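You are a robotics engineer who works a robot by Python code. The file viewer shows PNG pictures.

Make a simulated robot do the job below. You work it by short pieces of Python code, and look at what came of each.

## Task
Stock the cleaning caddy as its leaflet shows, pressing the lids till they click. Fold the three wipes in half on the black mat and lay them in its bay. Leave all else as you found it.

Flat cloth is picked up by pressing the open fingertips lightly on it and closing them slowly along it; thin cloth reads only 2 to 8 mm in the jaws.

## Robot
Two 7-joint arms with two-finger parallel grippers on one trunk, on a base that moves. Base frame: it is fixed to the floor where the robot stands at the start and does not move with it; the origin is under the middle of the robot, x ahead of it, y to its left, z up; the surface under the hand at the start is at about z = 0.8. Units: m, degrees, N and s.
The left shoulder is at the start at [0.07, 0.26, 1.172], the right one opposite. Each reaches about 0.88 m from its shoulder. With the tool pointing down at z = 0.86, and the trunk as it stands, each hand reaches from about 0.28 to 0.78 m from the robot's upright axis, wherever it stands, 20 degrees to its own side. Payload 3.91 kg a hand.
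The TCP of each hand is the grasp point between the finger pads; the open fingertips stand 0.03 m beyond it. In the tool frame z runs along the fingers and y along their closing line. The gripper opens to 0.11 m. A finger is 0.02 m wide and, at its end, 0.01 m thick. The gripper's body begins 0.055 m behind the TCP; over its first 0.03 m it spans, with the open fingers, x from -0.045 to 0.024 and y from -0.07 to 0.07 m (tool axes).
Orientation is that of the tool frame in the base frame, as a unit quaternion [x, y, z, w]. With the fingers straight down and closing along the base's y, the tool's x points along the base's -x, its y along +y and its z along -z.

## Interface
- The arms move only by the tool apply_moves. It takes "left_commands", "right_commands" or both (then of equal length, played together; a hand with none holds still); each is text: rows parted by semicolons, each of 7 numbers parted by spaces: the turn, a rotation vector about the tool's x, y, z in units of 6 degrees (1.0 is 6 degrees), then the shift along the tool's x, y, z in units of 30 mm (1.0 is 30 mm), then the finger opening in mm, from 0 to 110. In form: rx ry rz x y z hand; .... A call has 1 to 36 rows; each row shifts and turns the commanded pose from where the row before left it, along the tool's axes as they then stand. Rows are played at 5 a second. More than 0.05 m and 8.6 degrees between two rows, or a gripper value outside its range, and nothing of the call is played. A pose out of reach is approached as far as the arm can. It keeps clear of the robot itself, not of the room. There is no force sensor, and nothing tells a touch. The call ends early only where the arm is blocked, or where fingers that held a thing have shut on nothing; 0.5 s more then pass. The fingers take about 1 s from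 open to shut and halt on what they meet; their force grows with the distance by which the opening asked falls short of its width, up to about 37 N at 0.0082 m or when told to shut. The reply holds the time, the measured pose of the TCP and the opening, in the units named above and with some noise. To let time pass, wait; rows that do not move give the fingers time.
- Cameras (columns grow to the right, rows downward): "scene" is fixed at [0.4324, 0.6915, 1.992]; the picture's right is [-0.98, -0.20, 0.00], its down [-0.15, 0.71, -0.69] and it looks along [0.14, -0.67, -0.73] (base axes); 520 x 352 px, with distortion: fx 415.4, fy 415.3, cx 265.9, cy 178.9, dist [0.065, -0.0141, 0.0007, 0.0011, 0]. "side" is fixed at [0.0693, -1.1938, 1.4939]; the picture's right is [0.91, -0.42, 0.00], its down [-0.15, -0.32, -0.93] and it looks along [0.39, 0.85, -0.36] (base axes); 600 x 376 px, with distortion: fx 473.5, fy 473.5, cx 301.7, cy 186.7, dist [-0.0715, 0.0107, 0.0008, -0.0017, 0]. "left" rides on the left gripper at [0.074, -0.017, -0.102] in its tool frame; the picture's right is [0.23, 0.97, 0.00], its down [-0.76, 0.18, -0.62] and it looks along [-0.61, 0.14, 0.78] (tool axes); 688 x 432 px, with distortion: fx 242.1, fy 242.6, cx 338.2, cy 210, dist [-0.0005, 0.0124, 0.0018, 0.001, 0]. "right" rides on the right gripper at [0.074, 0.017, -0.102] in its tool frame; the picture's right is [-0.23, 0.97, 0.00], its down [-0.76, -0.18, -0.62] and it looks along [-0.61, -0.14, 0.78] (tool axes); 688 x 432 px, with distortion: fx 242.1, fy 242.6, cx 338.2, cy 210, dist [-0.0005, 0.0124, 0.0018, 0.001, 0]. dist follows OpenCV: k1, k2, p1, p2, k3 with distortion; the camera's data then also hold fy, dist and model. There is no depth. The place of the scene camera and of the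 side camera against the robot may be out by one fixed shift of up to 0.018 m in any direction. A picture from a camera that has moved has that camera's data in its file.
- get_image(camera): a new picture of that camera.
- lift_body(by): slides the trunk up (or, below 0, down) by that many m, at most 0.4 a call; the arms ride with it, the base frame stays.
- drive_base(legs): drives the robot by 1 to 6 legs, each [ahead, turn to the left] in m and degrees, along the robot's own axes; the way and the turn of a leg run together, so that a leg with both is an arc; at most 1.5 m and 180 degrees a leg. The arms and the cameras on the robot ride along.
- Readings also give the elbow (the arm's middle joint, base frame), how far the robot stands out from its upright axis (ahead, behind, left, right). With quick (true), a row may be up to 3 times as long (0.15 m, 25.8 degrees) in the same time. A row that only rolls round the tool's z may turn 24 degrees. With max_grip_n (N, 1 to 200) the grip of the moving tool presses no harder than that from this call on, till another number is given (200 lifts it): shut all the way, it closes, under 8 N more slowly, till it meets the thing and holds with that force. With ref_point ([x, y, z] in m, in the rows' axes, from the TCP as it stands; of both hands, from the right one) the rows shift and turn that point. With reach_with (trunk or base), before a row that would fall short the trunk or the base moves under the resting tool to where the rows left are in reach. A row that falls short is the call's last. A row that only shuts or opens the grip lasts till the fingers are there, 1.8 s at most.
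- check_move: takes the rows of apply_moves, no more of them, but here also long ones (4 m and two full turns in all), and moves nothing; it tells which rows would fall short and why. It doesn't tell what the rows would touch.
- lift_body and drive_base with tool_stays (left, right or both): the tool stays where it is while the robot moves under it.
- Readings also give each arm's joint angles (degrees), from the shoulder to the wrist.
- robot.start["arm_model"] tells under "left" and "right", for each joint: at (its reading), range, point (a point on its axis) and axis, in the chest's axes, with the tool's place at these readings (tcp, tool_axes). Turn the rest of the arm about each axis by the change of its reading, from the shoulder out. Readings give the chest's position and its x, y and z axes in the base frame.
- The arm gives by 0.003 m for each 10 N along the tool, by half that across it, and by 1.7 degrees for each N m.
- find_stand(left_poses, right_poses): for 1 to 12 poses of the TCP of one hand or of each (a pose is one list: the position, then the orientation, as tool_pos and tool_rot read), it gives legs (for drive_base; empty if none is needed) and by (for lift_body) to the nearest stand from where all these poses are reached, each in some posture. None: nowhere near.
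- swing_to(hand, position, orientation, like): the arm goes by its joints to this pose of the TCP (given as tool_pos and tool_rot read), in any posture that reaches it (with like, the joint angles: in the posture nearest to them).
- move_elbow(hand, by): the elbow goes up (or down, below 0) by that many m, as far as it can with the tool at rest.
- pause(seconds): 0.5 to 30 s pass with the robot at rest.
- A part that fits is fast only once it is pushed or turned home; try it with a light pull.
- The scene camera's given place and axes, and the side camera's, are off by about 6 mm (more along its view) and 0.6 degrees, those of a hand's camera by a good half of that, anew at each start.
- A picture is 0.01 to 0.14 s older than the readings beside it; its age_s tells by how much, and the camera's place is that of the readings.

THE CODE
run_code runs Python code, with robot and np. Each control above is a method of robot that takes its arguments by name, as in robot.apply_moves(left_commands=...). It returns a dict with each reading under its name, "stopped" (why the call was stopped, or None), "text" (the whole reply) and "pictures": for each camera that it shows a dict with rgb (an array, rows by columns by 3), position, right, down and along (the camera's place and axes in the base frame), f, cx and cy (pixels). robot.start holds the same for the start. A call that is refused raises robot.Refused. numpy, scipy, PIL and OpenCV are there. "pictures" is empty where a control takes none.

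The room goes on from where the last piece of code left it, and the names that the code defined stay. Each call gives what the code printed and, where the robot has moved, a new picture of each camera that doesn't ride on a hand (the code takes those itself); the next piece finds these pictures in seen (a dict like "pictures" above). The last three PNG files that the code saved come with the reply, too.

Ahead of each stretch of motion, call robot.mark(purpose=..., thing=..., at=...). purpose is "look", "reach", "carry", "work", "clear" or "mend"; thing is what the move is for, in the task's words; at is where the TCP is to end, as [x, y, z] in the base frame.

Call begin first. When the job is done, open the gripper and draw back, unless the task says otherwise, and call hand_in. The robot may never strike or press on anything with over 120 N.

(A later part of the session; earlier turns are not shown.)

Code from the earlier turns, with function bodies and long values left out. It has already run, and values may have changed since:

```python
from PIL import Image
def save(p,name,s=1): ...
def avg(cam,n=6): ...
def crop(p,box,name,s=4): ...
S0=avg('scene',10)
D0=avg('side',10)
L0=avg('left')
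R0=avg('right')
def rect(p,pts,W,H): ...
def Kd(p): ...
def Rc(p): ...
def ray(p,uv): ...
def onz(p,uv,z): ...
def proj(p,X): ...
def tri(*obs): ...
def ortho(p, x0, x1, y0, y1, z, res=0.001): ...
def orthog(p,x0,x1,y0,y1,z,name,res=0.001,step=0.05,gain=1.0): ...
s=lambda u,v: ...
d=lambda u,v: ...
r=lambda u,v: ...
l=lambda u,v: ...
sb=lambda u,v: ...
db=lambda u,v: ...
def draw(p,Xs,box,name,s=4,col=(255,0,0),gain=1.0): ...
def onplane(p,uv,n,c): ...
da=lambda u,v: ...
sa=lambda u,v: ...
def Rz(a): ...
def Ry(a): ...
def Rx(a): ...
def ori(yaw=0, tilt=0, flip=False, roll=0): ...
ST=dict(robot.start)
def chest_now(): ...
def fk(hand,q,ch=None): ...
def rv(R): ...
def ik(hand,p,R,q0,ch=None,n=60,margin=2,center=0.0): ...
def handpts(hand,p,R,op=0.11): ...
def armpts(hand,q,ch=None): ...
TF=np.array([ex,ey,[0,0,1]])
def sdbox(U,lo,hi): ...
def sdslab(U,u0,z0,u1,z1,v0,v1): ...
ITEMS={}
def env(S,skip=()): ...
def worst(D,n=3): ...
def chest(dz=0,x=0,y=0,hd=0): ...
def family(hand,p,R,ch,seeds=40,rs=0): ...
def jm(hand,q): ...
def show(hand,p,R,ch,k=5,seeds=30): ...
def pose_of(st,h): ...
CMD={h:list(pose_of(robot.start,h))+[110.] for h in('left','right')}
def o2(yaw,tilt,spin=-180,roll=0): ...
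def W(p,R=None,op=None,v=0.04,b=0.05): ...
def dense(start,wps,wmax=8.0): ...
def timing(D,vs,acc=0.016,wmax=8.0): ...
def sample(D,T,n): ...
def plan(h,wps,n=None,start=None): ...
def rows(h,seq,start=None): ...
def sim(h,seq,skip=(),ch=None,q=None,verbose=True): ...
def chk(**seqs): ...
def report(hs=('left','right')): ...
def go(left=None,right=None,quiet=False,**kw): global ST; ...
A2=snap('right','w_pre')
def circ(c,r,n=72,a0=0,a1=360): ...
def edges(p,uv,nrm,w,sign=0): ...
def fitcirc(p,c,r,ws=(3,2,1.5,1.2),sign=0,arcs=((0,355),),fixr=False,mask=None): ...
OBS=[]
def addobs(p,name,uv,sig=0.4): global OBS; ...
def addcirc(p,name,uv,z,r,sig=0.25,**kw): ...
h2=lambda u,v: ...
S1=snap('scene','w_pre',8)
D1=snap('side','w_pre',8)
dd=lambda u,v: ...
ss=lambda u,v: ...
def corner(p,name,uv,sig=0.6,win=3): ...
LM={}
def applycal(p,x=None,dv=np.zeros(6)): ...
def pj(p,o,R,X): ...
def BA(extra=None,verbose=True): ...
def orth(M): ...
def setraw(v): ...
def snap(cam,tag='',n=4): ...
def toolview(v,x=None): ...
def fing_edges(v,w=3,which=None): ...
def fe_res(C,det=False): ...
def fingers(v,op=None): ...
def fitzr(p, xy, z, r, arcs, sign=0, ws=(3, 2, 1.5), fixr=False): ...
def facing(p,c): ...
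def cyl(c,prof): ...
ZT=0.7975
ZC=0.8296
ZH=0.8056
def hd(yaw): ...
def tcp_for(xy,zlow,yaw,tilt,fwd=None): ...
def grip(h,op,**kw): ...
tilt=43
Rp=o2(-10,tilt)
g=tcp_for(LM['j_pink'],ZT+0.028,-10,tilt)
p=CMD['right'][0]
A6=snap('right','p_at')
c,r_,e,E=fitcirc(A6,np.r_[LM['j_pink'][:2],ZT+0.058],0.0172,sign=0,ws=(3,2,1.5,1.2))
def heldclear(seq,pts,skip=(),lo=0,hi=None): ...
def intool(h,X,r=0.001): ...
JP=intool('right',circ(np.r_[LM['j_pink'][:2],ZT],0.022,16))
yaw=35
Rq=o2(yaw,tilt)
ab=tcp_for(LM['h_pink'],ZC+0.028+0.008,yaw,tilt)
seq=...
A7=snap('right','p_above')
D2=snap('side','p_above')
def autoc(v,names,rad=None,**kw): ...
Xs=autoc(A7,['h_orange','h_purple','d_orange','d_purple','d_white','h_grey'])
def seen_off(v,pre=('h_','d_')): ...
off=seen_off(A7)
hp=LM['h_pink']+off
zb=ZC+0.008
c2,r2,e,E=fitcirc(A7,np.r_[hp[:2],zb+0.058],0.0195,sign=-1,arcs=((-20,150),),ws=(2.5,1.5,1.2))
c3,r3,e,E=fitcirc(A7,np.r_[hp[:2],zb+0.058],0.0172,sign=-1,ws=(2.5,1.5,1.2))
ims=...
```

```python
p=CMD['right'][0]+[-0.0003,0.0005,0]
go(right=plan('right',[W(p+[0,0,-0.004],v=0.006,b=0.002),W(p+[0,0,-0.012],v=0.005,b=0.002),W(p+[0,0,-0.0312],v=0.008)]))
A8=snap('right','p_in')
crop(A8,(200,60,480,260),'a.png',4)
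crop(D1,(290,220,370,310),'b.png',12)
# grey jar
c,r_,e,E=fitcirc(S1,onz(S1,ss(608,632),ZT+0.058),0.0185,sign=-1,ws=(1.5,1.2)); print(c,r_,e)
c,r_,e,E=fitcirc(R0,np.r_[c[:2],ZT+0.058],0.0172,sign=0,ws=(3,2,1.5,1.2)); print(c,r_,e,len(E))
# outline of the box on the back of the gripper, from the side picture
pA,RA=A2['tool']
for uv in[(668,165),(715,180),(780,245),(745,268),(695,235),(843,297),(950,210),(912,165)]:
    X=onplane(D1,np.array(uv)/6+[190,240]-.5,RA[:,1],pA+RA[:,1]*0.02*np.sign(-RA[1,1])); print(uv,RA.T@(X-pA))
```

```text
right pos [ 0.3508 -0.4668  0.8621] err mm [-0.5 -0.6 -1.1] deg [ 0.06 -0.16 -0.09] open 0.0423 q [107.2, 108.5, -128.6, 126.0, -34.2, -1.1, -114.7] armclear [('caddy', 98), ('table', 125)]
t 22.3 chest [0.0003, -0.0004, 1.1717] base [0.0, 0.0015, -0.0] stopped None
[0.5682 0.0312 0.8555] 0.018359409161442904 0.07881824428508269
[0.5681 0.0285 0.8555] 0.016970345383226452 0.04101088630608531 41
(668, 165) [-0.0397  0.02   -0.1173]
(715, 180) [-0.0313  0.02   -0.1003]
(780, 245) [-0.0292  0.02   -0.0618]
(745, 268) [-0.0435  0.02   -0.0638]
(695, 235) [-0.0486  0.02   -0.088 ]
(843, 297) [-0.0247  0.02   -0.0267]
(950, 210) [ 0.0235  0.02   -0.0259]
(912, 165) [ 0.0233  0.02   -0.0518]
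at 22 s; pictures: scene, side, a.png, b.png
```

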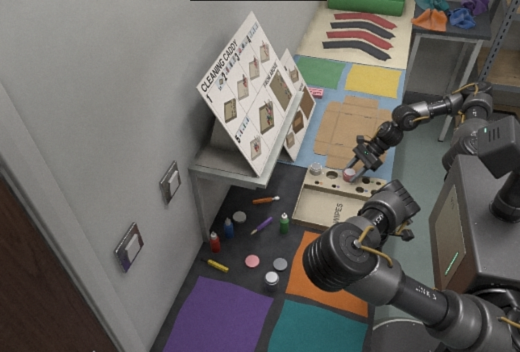

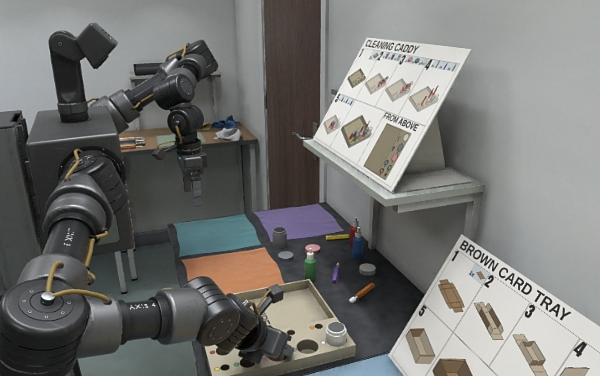

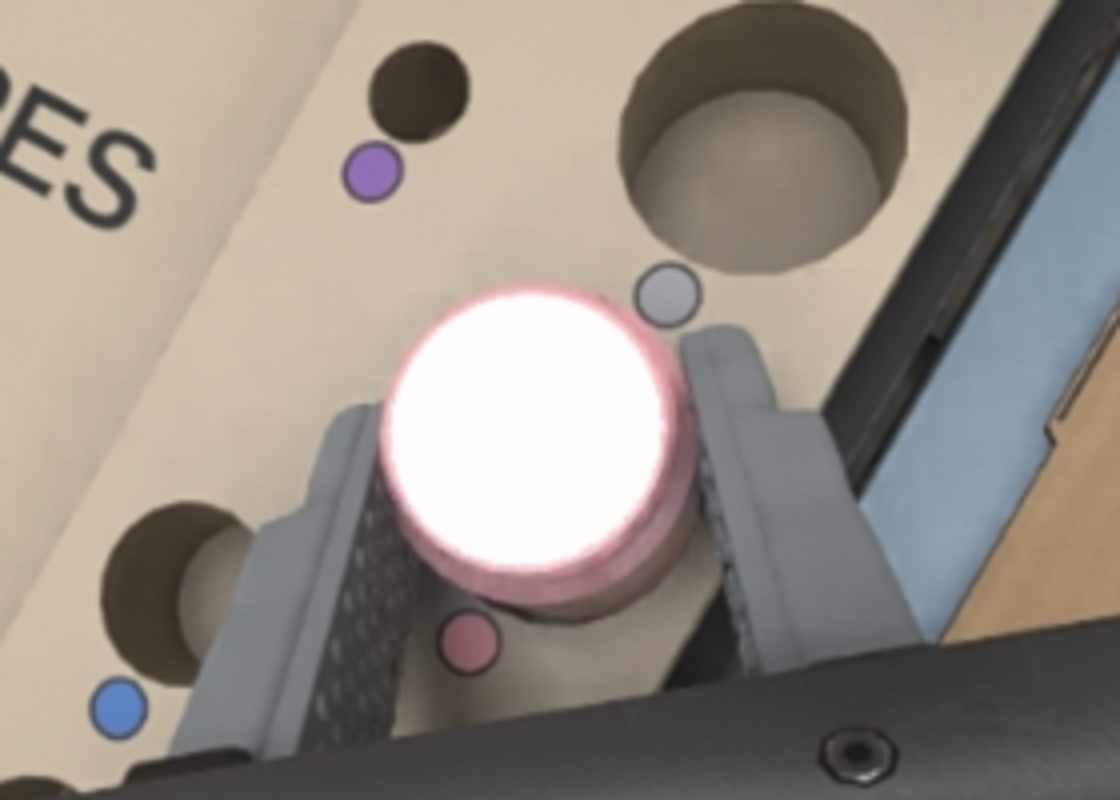

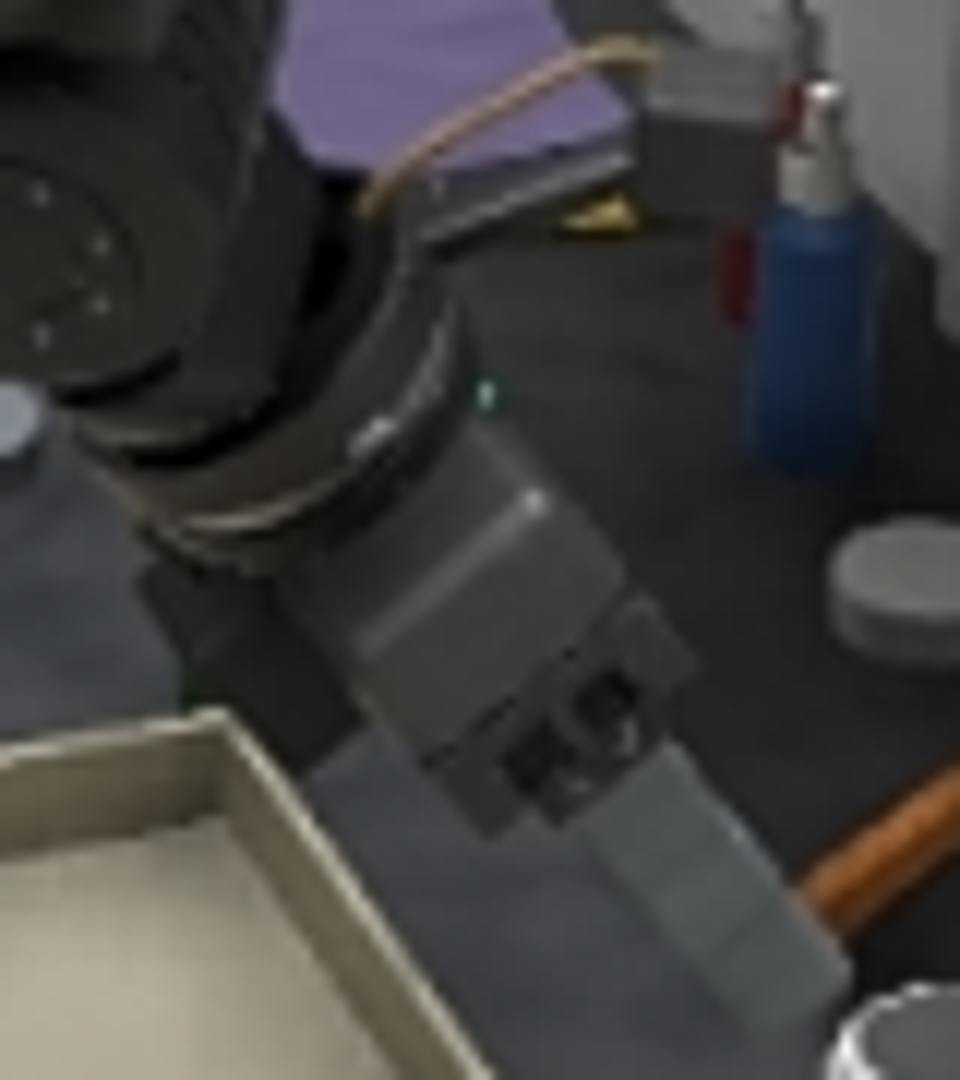

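```python
t=toolview(A7)
for n,uv in dict(railL=(303,541),railR=(1049,413),railLb=(214,661),railRb=(1173,533),bodyL=(235,680),bodyR=(1150,557),step=(808,325),step_in=(770,328)).items():
    print(n,onplane(t,h2(*uv),[1,0,0],[0.024 if 'step' not in n else 0.01,0,0]))
ins=lambda L:np.array(L)@RA.T+pA
def box(x0,x1,y0,y1,z0,z1):
    return [ins([[x0,y,z0],[x1,y,z0],[x1,y,z1],[x0,y,z1],[x0,y,z0]]) for y in(y0,y1)]+[ins([[x,y0,z],[x,y1,z]]) for x in(x0,x1) for z in(z0,z1)]
draw(D1,box(-.024,.024,-.06,.06,-.055,-.11)+box(-.045,-.024,-.02,.02,-.06,-.11)+fingers(A2)+[ins([[0,0,-.19],[0,0,0]])],(280,215,370,310),'a.png',12,gain=1.8);
```

```text
railL [ 0.024  -0.0514 -0.0557]
railR [ 0.024   0.0525 -0.0556]
railLb [ 0.024  -0.0512 -0.0733]
railRb [ 0.024   0.0527 -0.0734]
bodyL [ 0.024  -0.0459 -0.076 ]
bodyR [ 0.024   0.0495 -0.0754]
step [0.01   0.0349 0.0009]
step_in [0.01   0.0264 0.0032]
at 22 s; pictures: a.png
```

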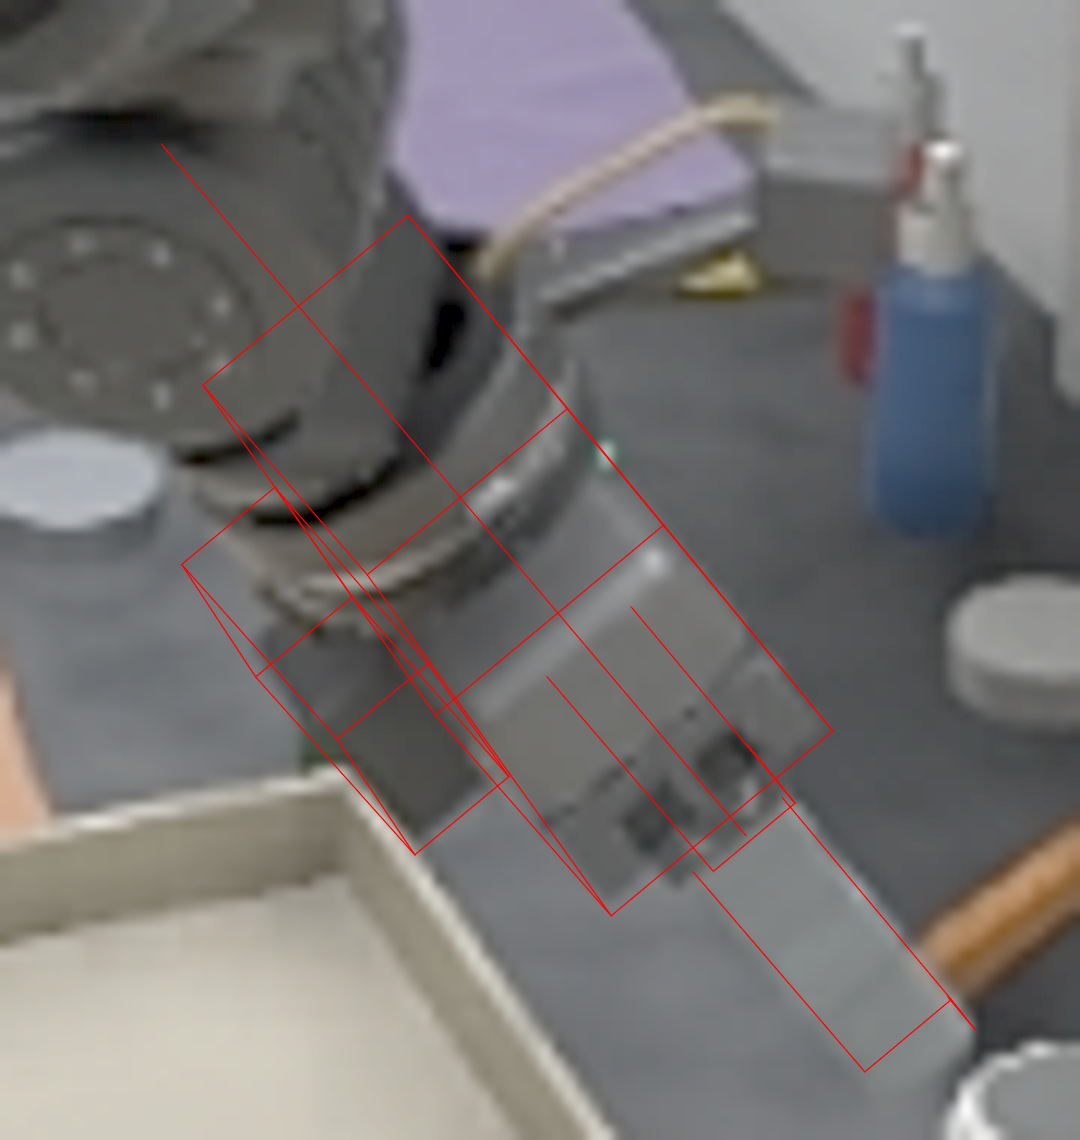

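```python
autoc(A8,['h_orange','h_purple','d_orange','d_purple','d_grey','h_grey','d_pink'])
addcirc(A8,'d_blue',np.array([119,709])/4+[200,60]-.5,ZC,.0057,sign=1)
addobs(R0,'j_grey',proj(R0,c),0.3)
def handpts(hand,p,R,op=0.11):
    sg=1 if hand=='right' else -1; L=[]
    for s_ in(-1,1):
        for z,th in((0.029,0.009),(0.015,0.01),(0.003,0.014),(-0.025,0.015),(-0.05,0.015)):
            for x in(-.009,.009): L+=[[x,s_*op/2,z,0.001],[x,s_*(op/2+th),z,0.001]]
        for x in(-.015,.015):
            for z in(-.055,-.075): L.append([x,s_*(op/2+0.015),z,0.001])
    for x in(-.023,0,.023):
        for y in np.linspace(-.051,.051,7):
            for z in(-.0565,-.08,-.105): L.append([x,y,z,0.001])
    for y in(-.03,0,.03):
        for z in(-.061,-.085,-.11): L.append([-.044,y,z,0.001])
    L+=[[0.084,sg*0.019,-0.114,0.026],[0.05,sg*0.01,-0.125,0.015]]
    L=np.array(L); return np.c_[L[:,:3]@R.T+p,L[:,3]]
def allpts(h,q,op,ch=None):
    P,A,t,R=fk(h,q,ch); return np.vstack([armpts(h,q,ch),handpts(h,t,R,op)])
def mutual(A,B): return float((np.linalg.norm(A[:,None,:3]-B[None,:,:3],axis=2)-A[:,None,3]-B[None,:,3]).min())
def sim(h,seq,skip=(),ch=None,q=None,verbose=True,other=None):
    q=np.array(ST[h+'_joint angles'] if q is None else q,float); DA={};DH={}; emax=0; m=999; mu=9
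    oh='left' if h=='right' else 'right'; O=allpts(oh,ST[oh+'_joint angles'] if other is None else other,ST[oh+'_opening'],ch)
    for p,R,o in seq:
        q,e=ik(h,p,R,q,ch); emax=max(e,emax); m=min(m,jm(h,q)); a=armpts(h,q,ch); b=handpts(h,p,R,o/1000)
        for k,v in env(a).items(): DA[k]=min(v,DA.get(k,9))
        for k,v in env(b,skip).items(): DH[k]=min(v,DH.get(k,9))
        mu=min(mu,mutual(np.vstack([a,b]),O))
    if verbose: print(h,len(seq),'rows; q',q.round(),'ikerr %.4f jm %.0f other %.0f'%(emax,m,mu*1000),'arm',worst(DA),'hand',worst(DH,4))
    return q
BA(fe_res,verbose=False); print(LM['j_grey'])
# environment in calibrated cameras
for n,uv in dict(topfront=(1100,537),botfront=(1100,559),topback=(1393,492),railfrontbot=(1133,579)).items():
    pass
print('shelf FL',TF@tri(s(580,165),db(45,812))[0],'FR',TF@tri(sb(828,645),db(600,1215))[0])
print('leaflet',[(TF@tri(a,b)[0]).round(3) for a,b in[(sb(80,610),db(470,88)),(sb(467,78),db(1198,170)),(sb(520,1238),db(92,795))]])
print('wall',[(TF@onz(A6,h2(*uv),ZT)).round(4) for uv in[(5,318),(400,176),(760,52),(776,90),(826,73)]],[(TF@onz(A2,h2(*uv),ZT)).round(4) for uv in[(35,42),(40,77),(15,82)]])
print('caddy',[(TF@LM[k]).round(4) for k in('cc1','cc2','cc3','lf')])
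v=LM['cc1']-LM['cc3']; print(np.degrees(np.arctan2(v[1],v[0]))); v=LM['h_white']-LM['h_pink']; print(np.degrees(np.arctan2(v[1],v[0])))
print('table edge',[(TF@onz(L0,h2(*uv),ZT)).round(4) for uv in[(1133,238),(720,62),(560,2),(975,405)]],[(TF@onz(D0,dd(*uv),ZT)).round(4) for uv in[(40,150),(105,480),(187,900)]])
```

```text
p_in right h_orange [ 0.4776 -0.4134  0.8296] r 0.0091 e 0.08 28
p_in right h_purple [ 0.4131 -0.4074  0.8295] r 0.0089 e 0.08 71
p_in right d_orange [ 0.4618 -0.4119  0.8298] r 0.0056 e 0.08 71
p_in right d_purple [ 0.3975 -0.4059  0.8297] r 0.0056 e 0.06 71
p_in right d_grey [ 0.3963 -0.4617  0.8296] r 0.0057 e 0.07 71
p_in right h_grey [ 0.4256 -0.4645  0.8295] r 0.0228 e 0.12 71
p_in right d_pink [ 0.3319 -0.4556  0.8296] r 0.0058 e 0.09 71
p_in right d_blue [ 0.2957 -0.4041  0.8296] r 0.0056 e 0.06 71
left [-3.  -0.   0.7] [ 0.16 -0.14 -0.1 ] sd [0.6 0.6 0.5] [0.19 0.18 0.14]
right [1.2 3.7 2.9] [ 0.18 -0.03 -0.3 ] sd [0.2 0.3 0.4] [0.09 0.06 0.08]
scene [-8.1  1.3 13.1] [-0.25  0.11 -0.73] sd [4.9 5.6 3.2] [0.21 0.18 0.14]
side [ 7.6  2.5 10.6] [-0.19 -0.14 -0.39] sd [2.3 2.6 2. ] [0.12 0.11 0.11]
[0.5691 0.0309 0.855 ]
shelf FL [ 0.6116 -0.0182  1.1555] FR [ 0.6104 -0.4592  1.1575]
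leaflet [array([ 0.78 , -0.027,  1.422]), array([ 0.781, -0.444,  1.422]), array([ 0.631, -0.026,  1.164])]
wall [array([ 0.8375, -0.0781,  0.7975]), array([ 0.8407, -0.2817,  0.7975]), array([ 0.8369, -0.4358,  0.7975]), array([ 0.8204, -0.4376,  0.7975]), array([ 0.82  , -0.4561,  0.7975])] [array([ 0.8364, -0.0337,  0.7975]), array([ 0.819 , -0.0293,  0.7975]), array([ 0.8198, -0.0134,  0.7975])]
caddy [array([ 0.5649, -0.1734,  0.8293]), array([ 0.5656, -0.4517,  0.8295]), array([ 0.2676, -0.1753,  0.8294]), array([ 0.6311, -0.478 ,  0.8007])]
-5.131646929920408
-5.43973079191806
table edge [array([0.2446, 0.3711, 0.7975]), array([0.2431, 0.0703, 0.7975]), array([ 0.2468, -0.0186,  0.7975]), array([0.3945, 0.3681, 0.7975])] [array([0.2465, 0.3662, 0.7975]), array([ 0.2444, -0.0665,  0.7975]), array([ 0.2415, -0.3928,  0.7975])]
at 22 s; pictures: none, as the robot has not moved
```

```python
def env(S,skip=()):
    U=S[:,:3]@TF.T; r=S[:,3]; D={}
    D['shelf']=sdbox(U,[0.608,-0.462,1.138],[0.84,-0.012,1.158])
    D['rails']=np.minimum(sdbox(U,[0.635,-0.46,1.12],[0.84,-0.435,1.14]),sdbox(U,[0.635,-0.035,1.12],[0.84,-0.011,1.14]))
    D['legs']=np.minimum(sdbox(U,[0.818,-0.458,0.79],[0.84,-0.435,1.14]),sdbox(U,[0.818,-0.033,0.79],[0.84,-0.011,1.14]))
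    D['leaflet']=sdslab(U,0.628,1.16,0.778,1.425,-0.447,-0.024)
    D['leaflet2']=sdslab(U,0.629,0.80,0.78,1.07,-0.93,-0.477)
    D['wall']=0.837-U[:,0]
    D['table']=sdbox(U,[0.243,-2,0.74],[0.84,0.37,ZT])
    D['caddy']=sdbox(U,[0.2676,-0.452,0.79],[0.5655,-0.345,ZC])
    D['baywall']=np.minimum.reduce([sdbox(U,[0.2676,-0.346,0.79],[0.272,-0.174,ZC]),sdbox(U,[0.561,-0.346,0.79],[0.5655,-0.174,ZC]),sdbox(U,[0.2676,-0.1785,0.79],[0.5655,-0.174,ZC])])
    for k,(x,y,rr,zt) in ITEMS.items():
        dr=np.hypot(S[:,0]-x,S[:,1]-y)-rr; dz=S[:,2]-zt
        D[k]=np.hypot(np.maximum(dr,0),np.maximum(dz,0))+np.minimum(np.maximum(dr,dz),0)
    return {k:float((v-r).min()) for k,v in D.items() if k not in skip}
tips={'red':tri(s(316,408),d(980,112)),'blue':tri(s(389,338),d(995,160)),'green':tri(s(673,314),d(762,287),(A2,np.array([162,948])/4-.5))}
print(tips)
for k,(X,_) in tips.items(): ITEMS[k]=(X[0],X[1],.015,.895)
ITEMS['pinkjar']=(*LM['h_pink'][:2],.023,.865); ITEMS['greyjar']=(*LM['j_grey'][:2],.023,.857)
p=CMD['right'][0]
for yaw,tilt in((30,25),(45,25),(45,32)):
    Rg=o2(yaw,tilt); g=tcp_for(LM['j_grey'],ZT+0.028,yaw,tilt); pre=g-0.05*Rg[:,2]+[0,0,0.025]
    seq=plan('right',[W(p+[0,0,0.065],b=0.03),W([0.44,-0.2,0.955],o2((35+yaw)/2,34),b=0.1),W(pre,Rg,66),W(g,v=0.02)],start=[p,CMD['right'][1],62]); q=sim('right',seq,skip=('greyjar','pinkjar','caddy'))
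    pl=tcp_for(LM['h_grey'],ZH+0.028,-6,tilt)
    sim('right',plan('right',[W(g+[-0.02,-0.02,0.1]),W(pl+[0,0.03,0.085],o2(-6,tilt)),W(pl)],start=[g,Rg,43]),q=q,skip=('greyjar',))
```

```text
{'red': (array([ 0.7796, -0.0699,  0.8962]), [0.9, 0.9]), 'blue': (array([ 0.7494, -0.1344,  0.8972]), [0.4, 0.4]), 'green': (array([ 0.5678, -0.1944,  0.8921]), [0.2, 5.2, 5.2])}
right 20 rows; q [ 109.   -9. -138.   94.  -30.   -8.  -18.] ikerr 0.0166 jm 2 other 50 arm [('shelf', 74), ('greyjar', 90), ('rails', 96)] hand [('table', 28), ('green', 60), ('shelf', 65), ('rails', 72)]
right 18 rows; q [ 122.   76. -145.  128.  -49.  -28.  -43.] ikerr 0.0002 jm 2 other 54 arm [('shelf', 73), ('pinkjar', 84), ('rails', 98)] hand [('caddy', 4), ('whitejar', 28), ('pinkjar', 30), ('shelf', 36)]
right 20 rows; q [ 106.   -3. -135.   93.  -28.   -5.  -38.] ikerr 0.0099 jm 2 other 79 arm [('shelf', 50), ('rails', 73), ('leaflet', 76)] hand [('table', 28), ('green', 58), ('shelf', 63), ('rails', 72)]
right 18 rows; q [ 122.   76. -145.  128.  -49.  -28.  -43.] ikerr 0.0002 jm 2 other 80 arm [('shelf', 50), ('rails', 75), ('leaflet', 76)] hand [('caddy', 4), ('whitejar', 28), ('pinkjar', 30), ('shelf', 36)]
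right 19 rows; q [ 105.    0. -135.   98.  -23.  -15.  -40.] ikerr 0.0104 jm 2 other 85 arm [('shelf', 61), ('rails', 83), ('leaflet', 86)] hand [('table', 28), ('green', 58), ('shelf', 68), ('whitejar', 72)]
right 18 rows; q [ 120.   81. -145.  131.  -43.  -36.  -49.] ikerr 0.0002 jm 2 other 85 arm [('shelf', 61), ('pinkjar', 76), ('rails', 83)] hand [('caddy', 4), ('pinkjar', 24), ('whitejar', 29), ('table', 36)]
at 22 s; pictures: none, as the robot has not moved
```

```python
yaw,tilt=42,27
Rg=o2(yaw,tilt); g=tcp_for(LM['j_grey'],ZT+0.028,yaw,tilt); pre=g-0.06*Rg[:,2]+[0,0,0.02]
seq=plan('right',[W(p+[0.005,0.003,0.065],b=0.03),W([0.50,-0.27,0.965],o2(40,29),b=0.12),W(pre+[-0.008,-0.03,0.015],Rg,66,b=0.03),W(pre)],start=[p,CMD['right'][1],62]); q=sim('right',seq,skip=('greyjar','caddy')); chk(right=seq)
```

```text
right 17 rows; q [ 102.    9. -109.  103.  -54.  -13.  -40.] ikerr 0.0001 jm 9 other 79 arm [('shelf', 65), ('leaflet', 85), ('rails', 96)] hand [('pinkjar', 7), ('green', 33), ('shelf', 40), ('table', 49)]
right every row is in reach
at 22 s; pictures: scene, side
```

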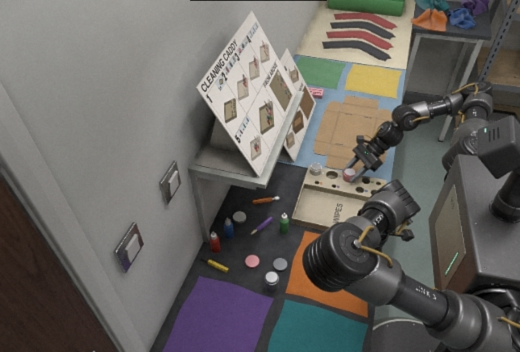

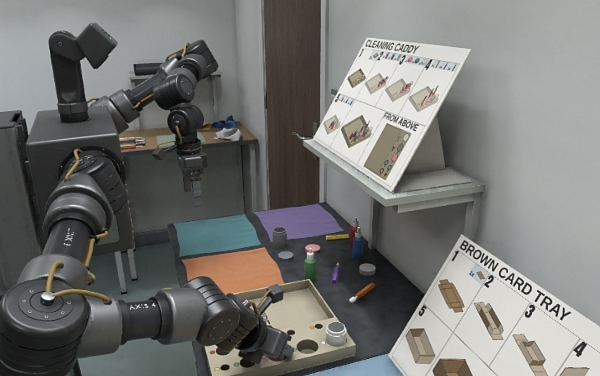

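```python
robot.mark(purpose='clear',thing='pink jar',at=list(p+[0,0,0.06]))
grip('right',62,quiet=True)
robot.mark(purpose='reach',thing='grey jar',at=list(g))
go(right=seq)
A9=snap('right','g_pre'); S2=snap('scene','g_pre'); D3=snap('side','g_pre')
save(A9,'a.png',2); crop(D3,(190,290,380,376),'b.png',6)
```

```text
right pos [0.5451 0.0103 0.9298] err mm [-0.2  0.7 -0.4] deg [-0.1   0.08 -0.06] open 0.0655 q [102.5, 9.2, -109.0, 102.8, -53.9, -12.7, -39.5] armclear [('shelf', 65), ('leaflet', 85)]
t 26.6 chest [0.0003, 0.0002, 1.172] base [0.0, 0.0015, -0.0] stopped None
at 27 s; pictures: scene, side, a.png, b.png
```

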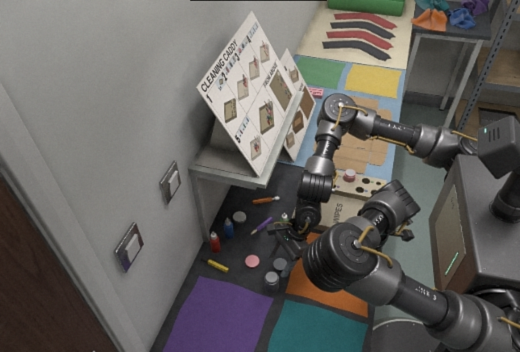

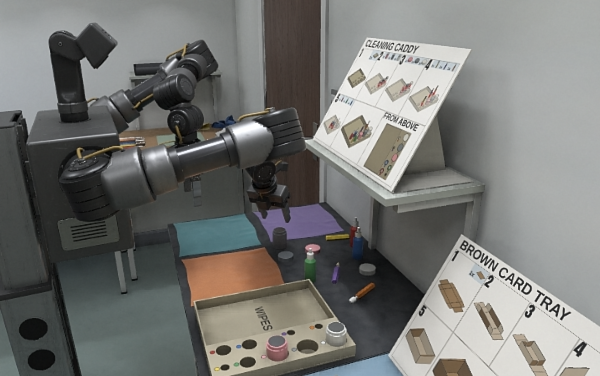

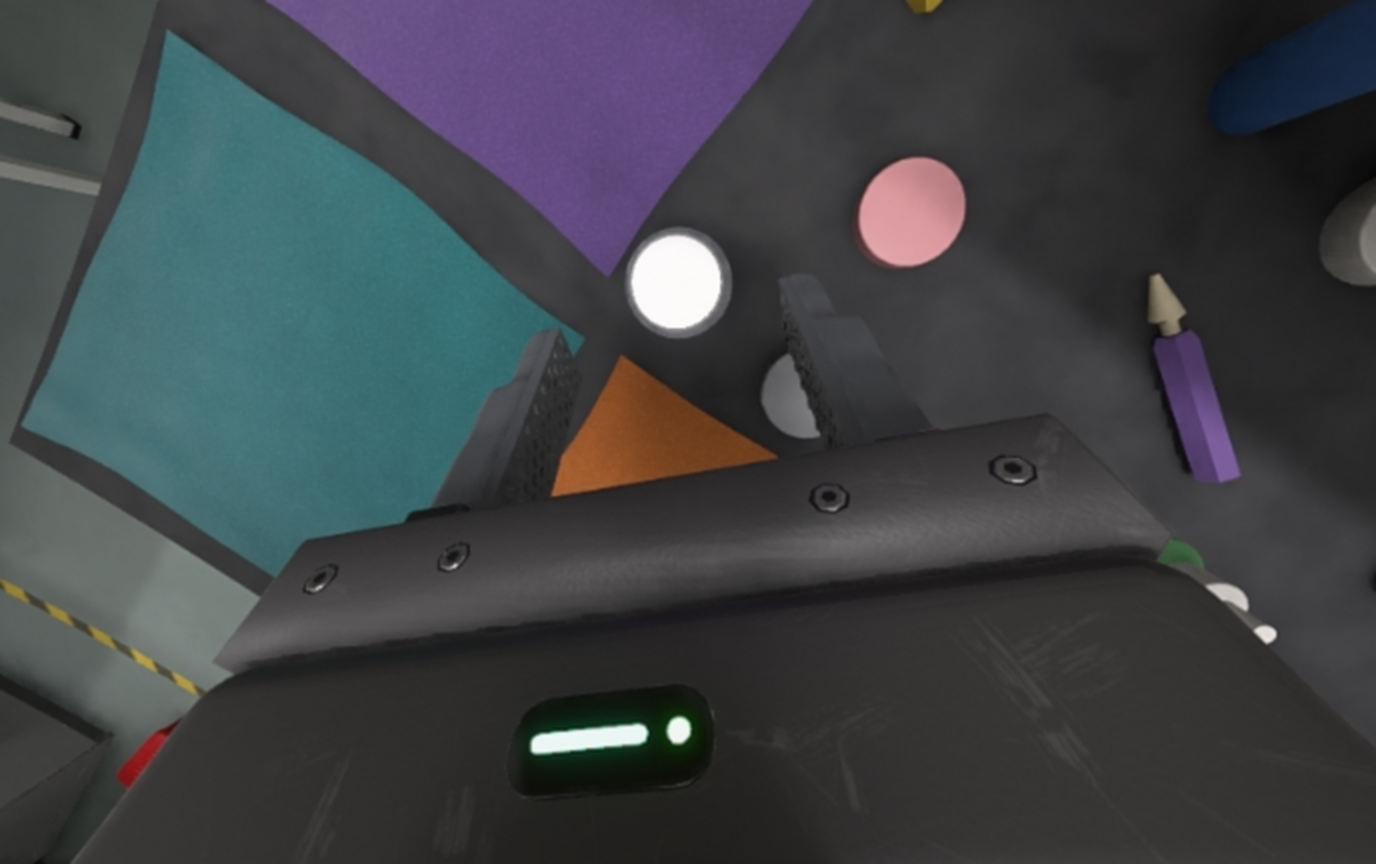

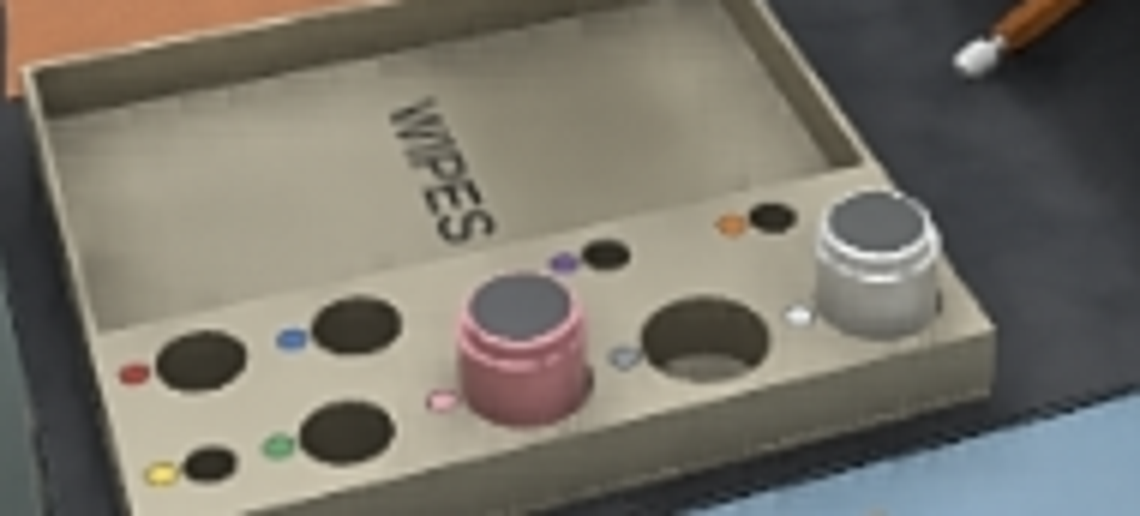

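```python
addcirc(A9,'j_grey',h2(677,281),LM['j_grey'][2],0.0175,sign=-1)
addcirc(A9,'l_pink',h2(912,211),LM['l_pink'][2],0.0227,sign=-1)
for n,uv in dict(t_fl=(167,30),t_nl=(22,427),t_fr=(584,341),p_nr=(609,277),o_fl=(622,355)).items(): corner(A9,n,h2(*uv))
addobs(A9,'b_green',h2(1266,634),0.5); addobs(A2,'b_green',np.array([162,948])/4-.5,0.4); addobs(S0,'b_green',ss(673,316),0.7)
addobs(A9,'pb_tip',h2(1157,275),0.6); addobs(A2,'pb_tip',np.array([351,567])/4-.5,0.6); addobs(S0,'pb_tip',ss(504,423),0.8)
BA(fe_res,verbose=False); print({k:LM[k] for k in('j_grey','l_pink','l_grey','l_white','b_green','pb_tip','t_fl','h_grey')},A9['dv']*1000)
jg=onz(A9,[o for o in OBS if o[0] is A9 and o[1]=='j_grey'][0][2],LM['j_grey'][2]); print(jg)
g=tcp_for(jg,ZT+0.028,yaw,tilt)
go(right=plan('right',[W(g-0.03*Rg[:,2],Rg,62),W(g,v=0.02)]))
A10=snap('right','g_at')
cg,r_,e,E=fitcirc(A10,np.r_[jg[:2],ZT+0.058],0.0175,sign=-1); print(cg,r_,e,A10['tool'][1].T@(cg-A10['tool'][0]))
draw(A10,[circ(cg,r_)],(0,0,688,300),'a.png',2);
```

```text
g_pre right j_grey [0.5682 0.0318 0.855 ] r 0.0178 e 0.07 71
g_pre right l_pink [ 0.6469 -0.0404  0.8093] r 0.0227 e 0.09 71
left [-3.1  0.1  0.7] [ 0.11 -0.17 -0.1 ] sd [0.5 0.5 0.5] [0.18 0.16 0.13]
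right [1.2 3.6 2.8] [ 0.19 -0.04 -0.27] sd [0.2 0.3 0.4] [0.09 0.06 0.06]
scene [-7.   3.1 12.6] [-0.31  0.15 -0.7 ] sd [4.6 5.2 2.9] [0.2  0.17 0.13]
side [ 8.2  2.5 10.3] [-0.2  -0.1  -0.38] sd [2.2 2.6 1.9] [0.12 0.1  0.11]
Traceback (most recent call last):
  File "code31", line 7, in <module>
    BA(fe_res,verbose=False); print({k:LM[k] for k in('j_grey','l_pink','l_grey','l_white','b_green','pb_tip','t_fl','h_grey')},A9['dv']*1000)
                                       ~~^^^
KeyError: 't_fl'
at 27 s; pictures: none, as the robot has not moved
```

```python
print({k:LM[k] for k in('j_grey','l_pink','l_grey','l_white','b_green','pb_tip','h_grey')},A9['dv']*1000)
jg=onz(A9,[o for o in OBS if o[0] is A9 and o[1]=='j_grey'][0][2],LM['j_grey'][2]); print(jg)
g=tcp_for(jg,ZT+0.028,yaw,tilt)
go(right=plan('right',[W(g-0.03*Rg[:,2],Rg,62),W(g,v=0.02)]))
A10=snap('right','g_at')
cg,r_,e,E=fitcirc(A10,np.r_[jg[:2],ZT+0.058],0.0175,sign=-1); print(cg,r_,e,A10['tool'][1].T@(cg-A10['tool'][0]))
draw(A10,[circ(cg,r_)],(0,0,688,300),'a.png',2);
```

```text
{'j_grey': array([0.5686, 0.0315, 0.8548]), 'l_pink': array([ 0.6472, -0.0406,  0.8094]), 'l_grey': array([ 0.5551, -0.0468,  0.8094]), 'l_white': array([ 0.7335, -0.2131,  0.8093]), 'b_green': array([ 0.5673, -0.1885,  0.8949]), 'pb_tip': array([ 0.6766, -0.1475,  0.8048]), 'h_grey': array([ 0.4265, -0.465 ,  0.8293])} [ 0.342  -0.1214  0.0978 -0.1524 -0.1165 -0.2505]
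[0.5682 0.0318 0.8548]
right pos [0.5639 0.0288 0.8562] err mm [-0.8  0.1 -0.6] deg [-0.06  0.22  0.07] open 0.0623 q [93.8, 5.4, -112.4, 92.7, -48.4, -16.1, -47.2] armclear [('shelf', 49), ('rails', 70)]
t 28.0 chest [0.0004, -0.0001, 1.172] base [0.0, 0.0015, -0.0] stopped None
[0.5684 0.0316 0.8555] 0.017471194128123504 0.1256682014876855 [0.0044 0.0009 0.003 ]
at 28 s; pictures: scene, side, a.png
```

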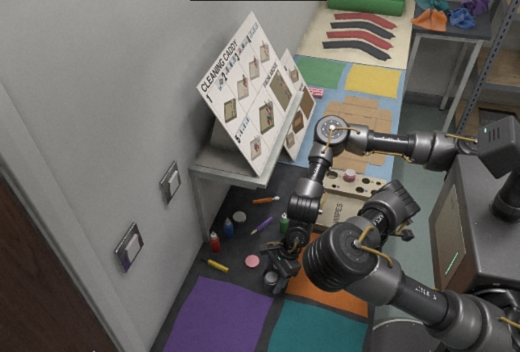

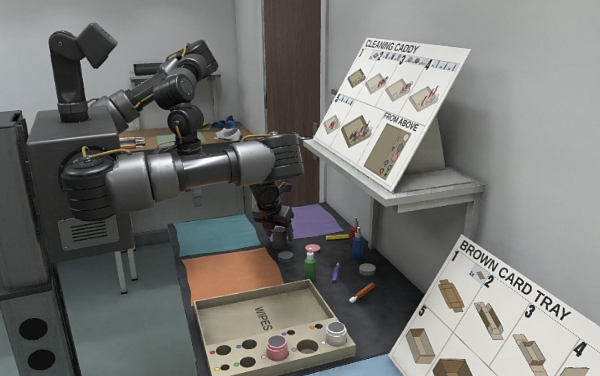

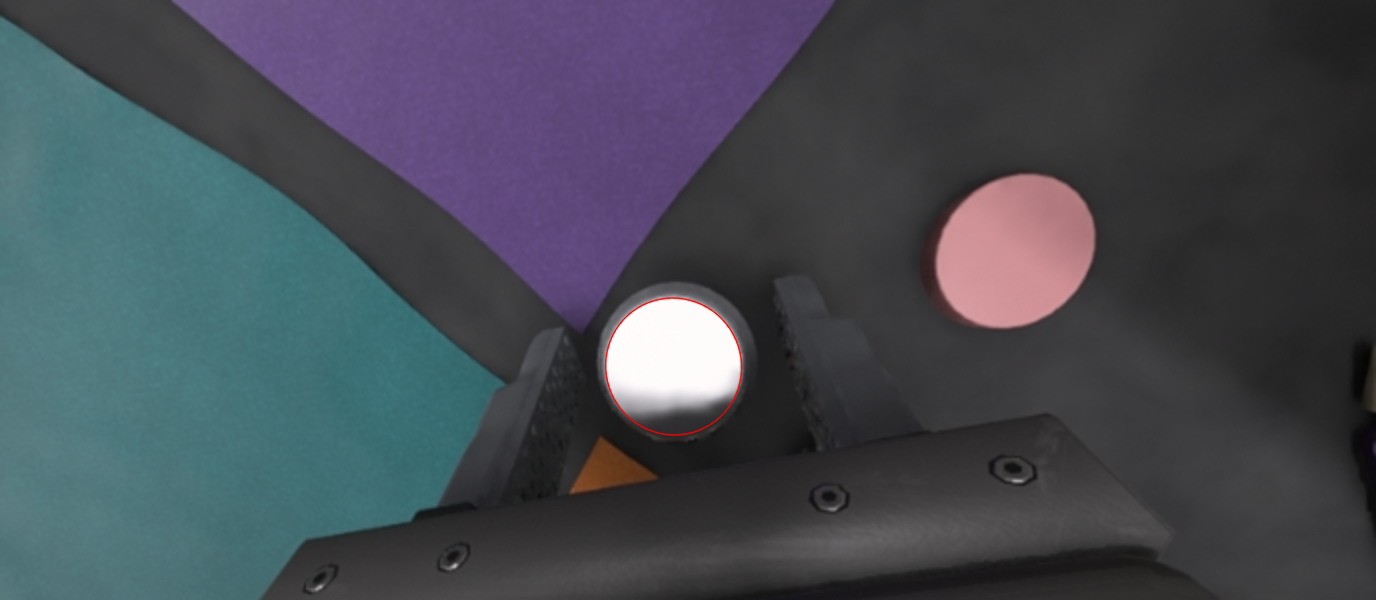

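```python
ITEMS['green']=(*LM['b_green'][:2],.016,.897)
JP=intool('right',circ(np.r_[jg[:2],ZT],0.022,16))
Rq=o2(-5.5,tilt); ab=tcp_for(LM['h_grey'],ZC+0.028+0.008,-5.5,tilt)
seq=plan('right',[W(g+[-0.008,-0.008,0.05],b=0.03),W([0.49,-0.13,0.94],o2(30,tilt),b=0.1),W([0.465,-0.33,0.94],o2(8,tilt),b=0.1),W(ab+[0,0,0.04],Rq,b=0.025),W(ab,v=0.015)],start=[*CMD['right'][:2],0])
sim('right',[(a,b,43) for a,b,_ in seq],skip=('greyjar',)); heldclear(seq,JP,('greyjar','table')); chk(right=seq)
```

```text
right 18 rows; q [ 111.   81. -123.  131.  -62.  -26.  -41.] ikerr 0.0001 jm 8 other 81 arm [('shelf', 48), ('rails', 71), ('leaflet', 72)] hand [('whitejar', 31), ('caddy', 36), ('green', 37), ('table', 39)]
held [('caddy', 7), ('pinkjar', 19), ('whitejar', 19), ('green', 41)]
right every row is in reach
at 28 s; pictures: scene, side
```

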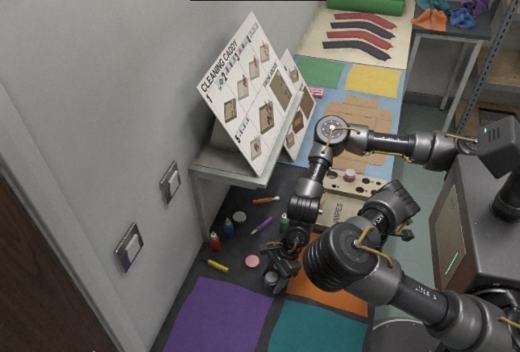

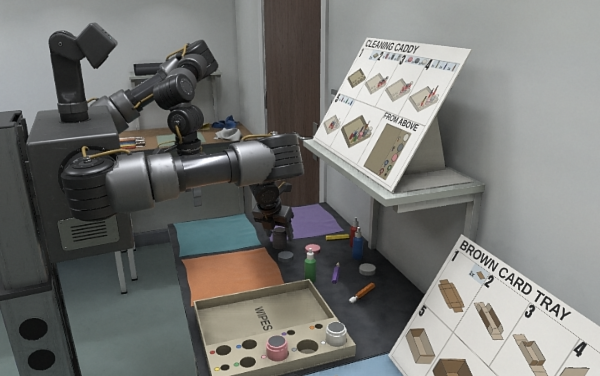

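```python
grip('right',0,max_grip_n=16)
robot.mark(purpose='carry',thing='grey jar',at=list(tcp_for(LM['h_grey'],ZH+0.028,-5.5,tilt)))
go(right=seq)
A11=snap('right','g_above'); D2=snap('side','g_above')
Xs=autoc(A11,['h_orange','d_orange','d_grey'])
off=seen_off(A11); hp=LM['h_grey']+off; zb=ZC+0.008
c3,r3,e,E=fitcirc(A11,np.r_[hp[:2],zb+0.058],0.0175,sign=-1,ws=(2.5,1.5,1.2)); print('top',c3-hp,r3,e,len(E))
print('by kinematics',A11['tool'][0]+A11['tool'][1]@(A10['tool'][1].T@(cg-A10['tool'][0])*[1,0,1])-hp)
draw(A11,Xs+[circ(c3,r3)],(150,0,550,280),'a.png',3.5)
draw(D2,[circ(LM['h_grey'],.023)]+cyl(LM['h_grey'],[(zb+.002,.022)]),(284,312,332,360),'b.png',17.5);
```

```text
right pos [0.5641 0.0286 0.8568] err mm [-0.6 -0.1  0. ] deg [-0.12  0.07  0.04] open 0.0423 q [93.8, 5.4, -112.3, 92.7, -48.5, -16.0, -47.2] armclear [('shelf', 49), ('rails', 70)]
t 29.5 chest [0.0002, -0.0, 1.172] base [0.0, 0.0015, -0.0] stopped None
right pos [ 0.4219 -0.465   0.8967] err mm [ 0.1 -0.4 -0.2] deg [0.01 0.12 0.08] open 0.0423 q [110.1, 81.4, -121.1, 130.9, -62.2, -26.2, -41.1] armclear [('pinkjar', 114), ('whitejar', 149)]
t 33.5 chest [0.0001, -0.0005, 1.1713] base [0.0, 0.0015, -0.0] stopped None
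g_above right h_orange [ 0.4778 -0.4142  0.8293] r 0.0090 e 0.07 71
g_above right d_orange [ 0.4621 -0.4126  0.8296] r 0.0057 e 0.10 71
g_above right d_grey [ 0.3974 -0.4625  0.8296] r 0.0065 e 0.14 42
offs [[-0.7, -0.4], [-0.6, -0.3], [0.4, -0.3]]
top [0.0009 0.0001 0.0663] 0.017504605921351335 0.18075821311930998 69
by kinematics [ 0.001  -0.0002  0.0667]
at 34 s; pictures: scene, side, a.png, b.png
```

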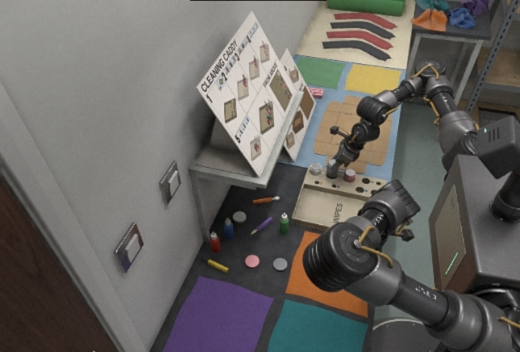

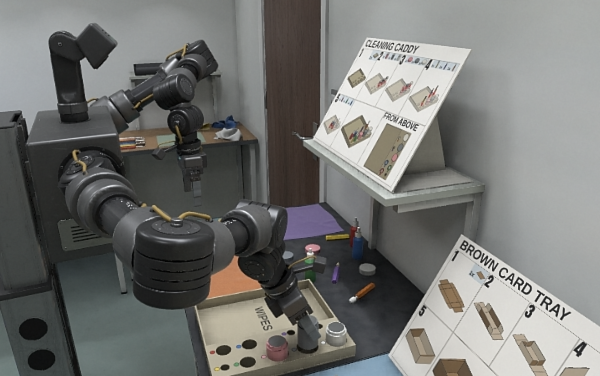

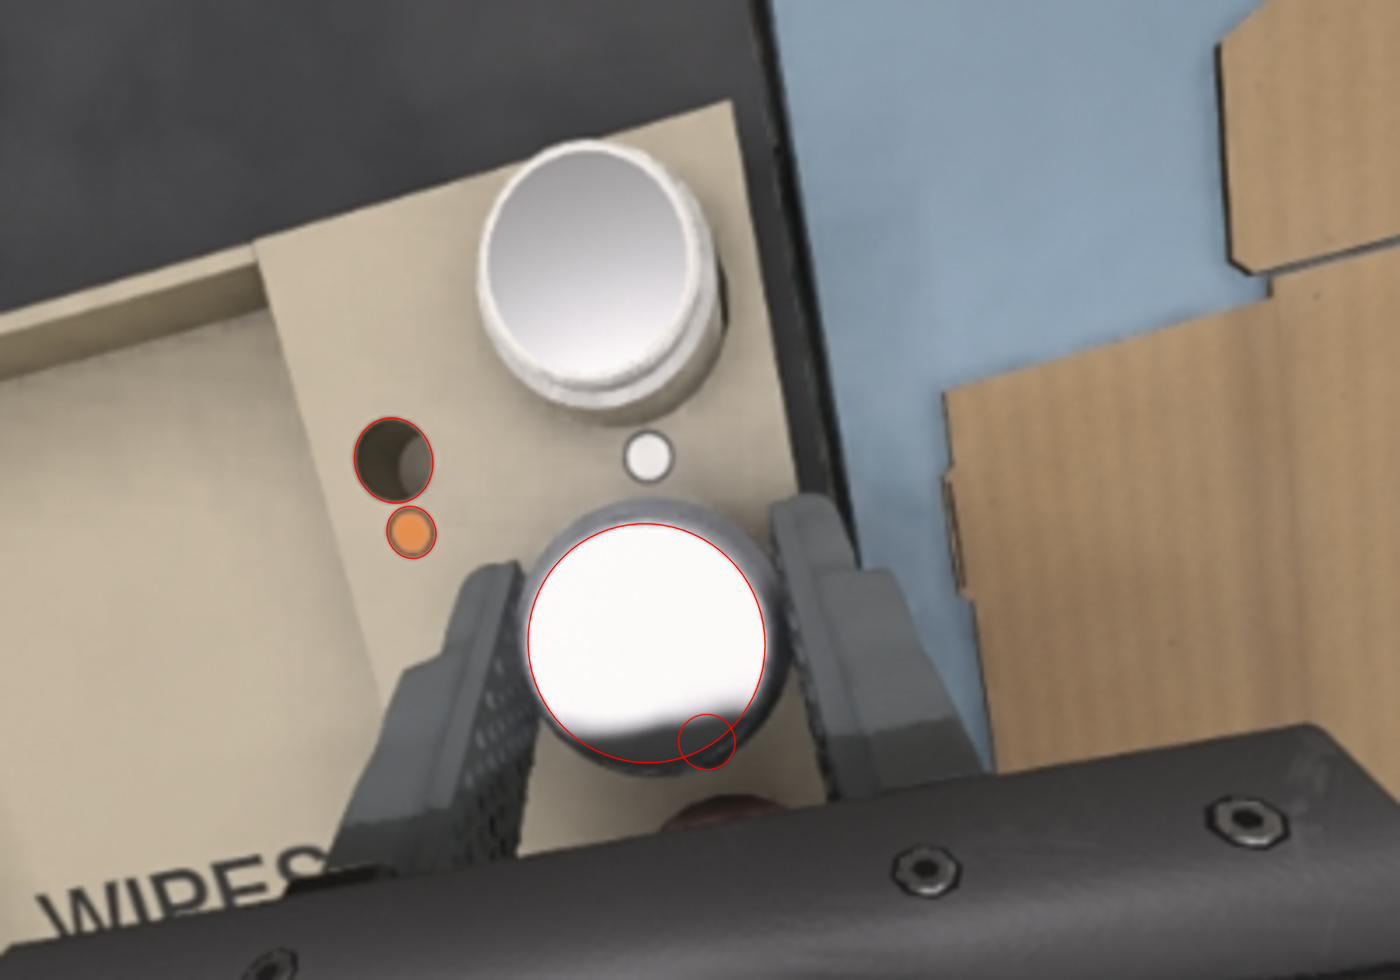

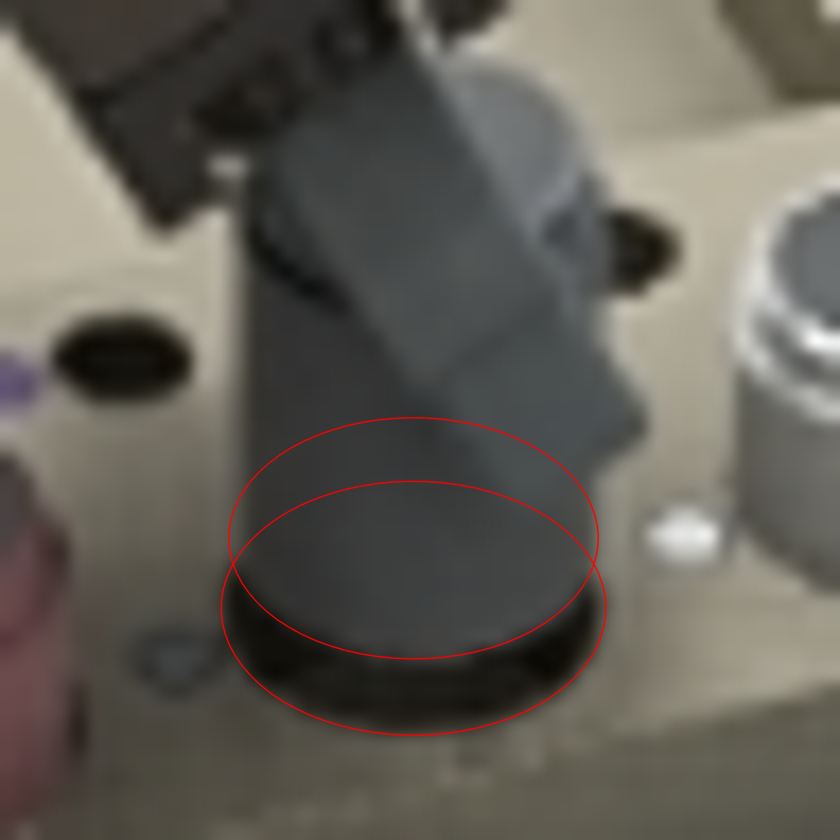

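```python
OBS=[o for o in OBS if not(o[0] is A11 and o[1]=='d_grey')]
autoc(A11,['d_white'])
p=CMD['right'][0]+[-0.0008,0.0,0]
go(right=plan('right',[W(p+[0,0,-0.004],v=0.006,b=0.002),W(p+[0,0,-0.012],v=0.005,b=0.002),W(p+[0,0,-0.0314],v=0.008)]))
A12=snap('right','g_in')
autoc(A12,['h_orange','d_orange','d_white']); seen_off(A12)
crop(A12,(150,0,550,280),'a.png',3)
for nm,lid,yaw,tilt in(('pink','l_pink',25,32),('pink','l_pink',25,38),('pink','l_pink',10,36),('grey','l_grey',25,20),('grey','l_grey',25,10),('white','l_white',-10,45),('white','l_white',-20,50),('white','l_white',25,48)):
    g=tcp_for(LM[lid],ZT+0.001,yaw,tilt); R=o2(yaw,tilt); print(nm,yaw,tilt)
    sim('right',plan('right',[W(p+[0,0,0.05]),W([0.5,-0.3,0.95],R),W(g-0.08*R[:,2]+[0,0,0.02]),W(g)]),skip=('table','caddy','greyjar'))
```

```text
g_above right d_white [ 0.4608 -0.4686  0.8296] r 0.0060 e 0.10 71
right pos [ 0.4212 -0.4648  0.8649] err mm [ 0.2 -0.2 -0.6] deg [-0.01  0.15  0.19] open 0.0423 q [104.2, 80.8, -122.9, 128.7, -54.7, -30.0, -45.4] armclear [('pinkjar', 82), ('caddy', 118)]
t 34.9 chest [0.0003, -0.0004, 1.1713] base [0.0, 0.0015, -0.0] stopped None
g_in right h_orange [ 0.4777 -0.4141  0.8293] r 0.0090 e 0.07 71
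g_in right d_orange [ 0.4621 -0.4126  0.8296] r 0.0057 e 0.06 71
g_in right d_white [ 0.4608 -0.4684  0.8296] r 0.0058 e 0.10 71
offs [[-0.8, -0.4], [-0.7, -0.3], [-0.7, -0.1]]
pink 25 32
right 18 rows; q [  90.   11. -114.   85.  -44.  -22.  -45.] ikerr 0.0001 jm 10 other 138 arm [('shelf', 20), ('rails', 43), ('leaflet', 45)] hand [('green', 7), ('whitejar', 26), ('pinkjar', 29), ('rails', 39)]
pink 25 38
right 17 rows; q [  88.   14. -114.   89.  -38.  -30.  -48.] ikerr 0.0002 jm 9 other 132 arm [('shelf', 40), ('green', 62), ('leaflet', 66)] hand [('green', 4), ('whitejar', 26), ('pinkjar', 29), ('shelf', 51)]
pink 10 36
right 18 rows; q [  90.    7. -116.   86.  -50.  -32.  -24.] ikerr 0.0002 jm 8 other 93 arm [('shelf', 43), ('rails', 58), ('greyjar', 65)] hand [('green', 5), ('whitejar', 26), ('pinkjar', 29), ('rails', 50)]
grey 25 20
right 17 rows; q [  93.   10. -114.   97.  -56.  -17.  -30.] ikerr 0.0001 jm 11 other 93 arm [('shelf', 52), ('rails', 72), ('leaflet', 77)] hand [('whitejar', 26), ('green', 27), ('pinkjar', 29), ('shelf', 41)]
grey 25 10
right 17 rows; q [  94.    6. -115.   86.  -61.   -3.  -34.] ikerr 0.0001 jm 11 other 103 arm [('shelf', 23), ('rails', 45), ('leaflet', 47)] hand [('green', 23), ('whitejar', 26), ('pinkjar', 29), ('shelf', 39)]
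white -10 45
right 16 rows; q [  88.   19. -119.   78.  -43.  -37.  -25.] ikerr 0.0002 jm 3 other 167 arm [('shelf', 8), ('green', 11), ('leaflet', 38)] hand [('green', 9), ('whitejar', 26), ('pinkjar', 29), ('blue', 33)]
white -20 50
right 16 rows; q [  95.    5. -140.   76.  -47.  -34.    6.] ikerr 0.0002 jm 2 other 108 arm [('green', 4), ('shelf', 34), ('rails', 53)] hand [('green', -4), ('whitejar', 26), ('blue', 28), ('pinkjar', 29)]
white 25 48
right 16 rows; q [  83.   34. -114.   81.  -16.  -17.  -76.] ikerr 0.0002 jm 7 other 241 arm [('shelf', 38), ('green', 44), ('leaflet', 68)] hand [('whitejar', 26), ('green', 27), ('pinkjar', 29), ('blue', 50)]
at 35 s; pictures: scene, side, a.png
```

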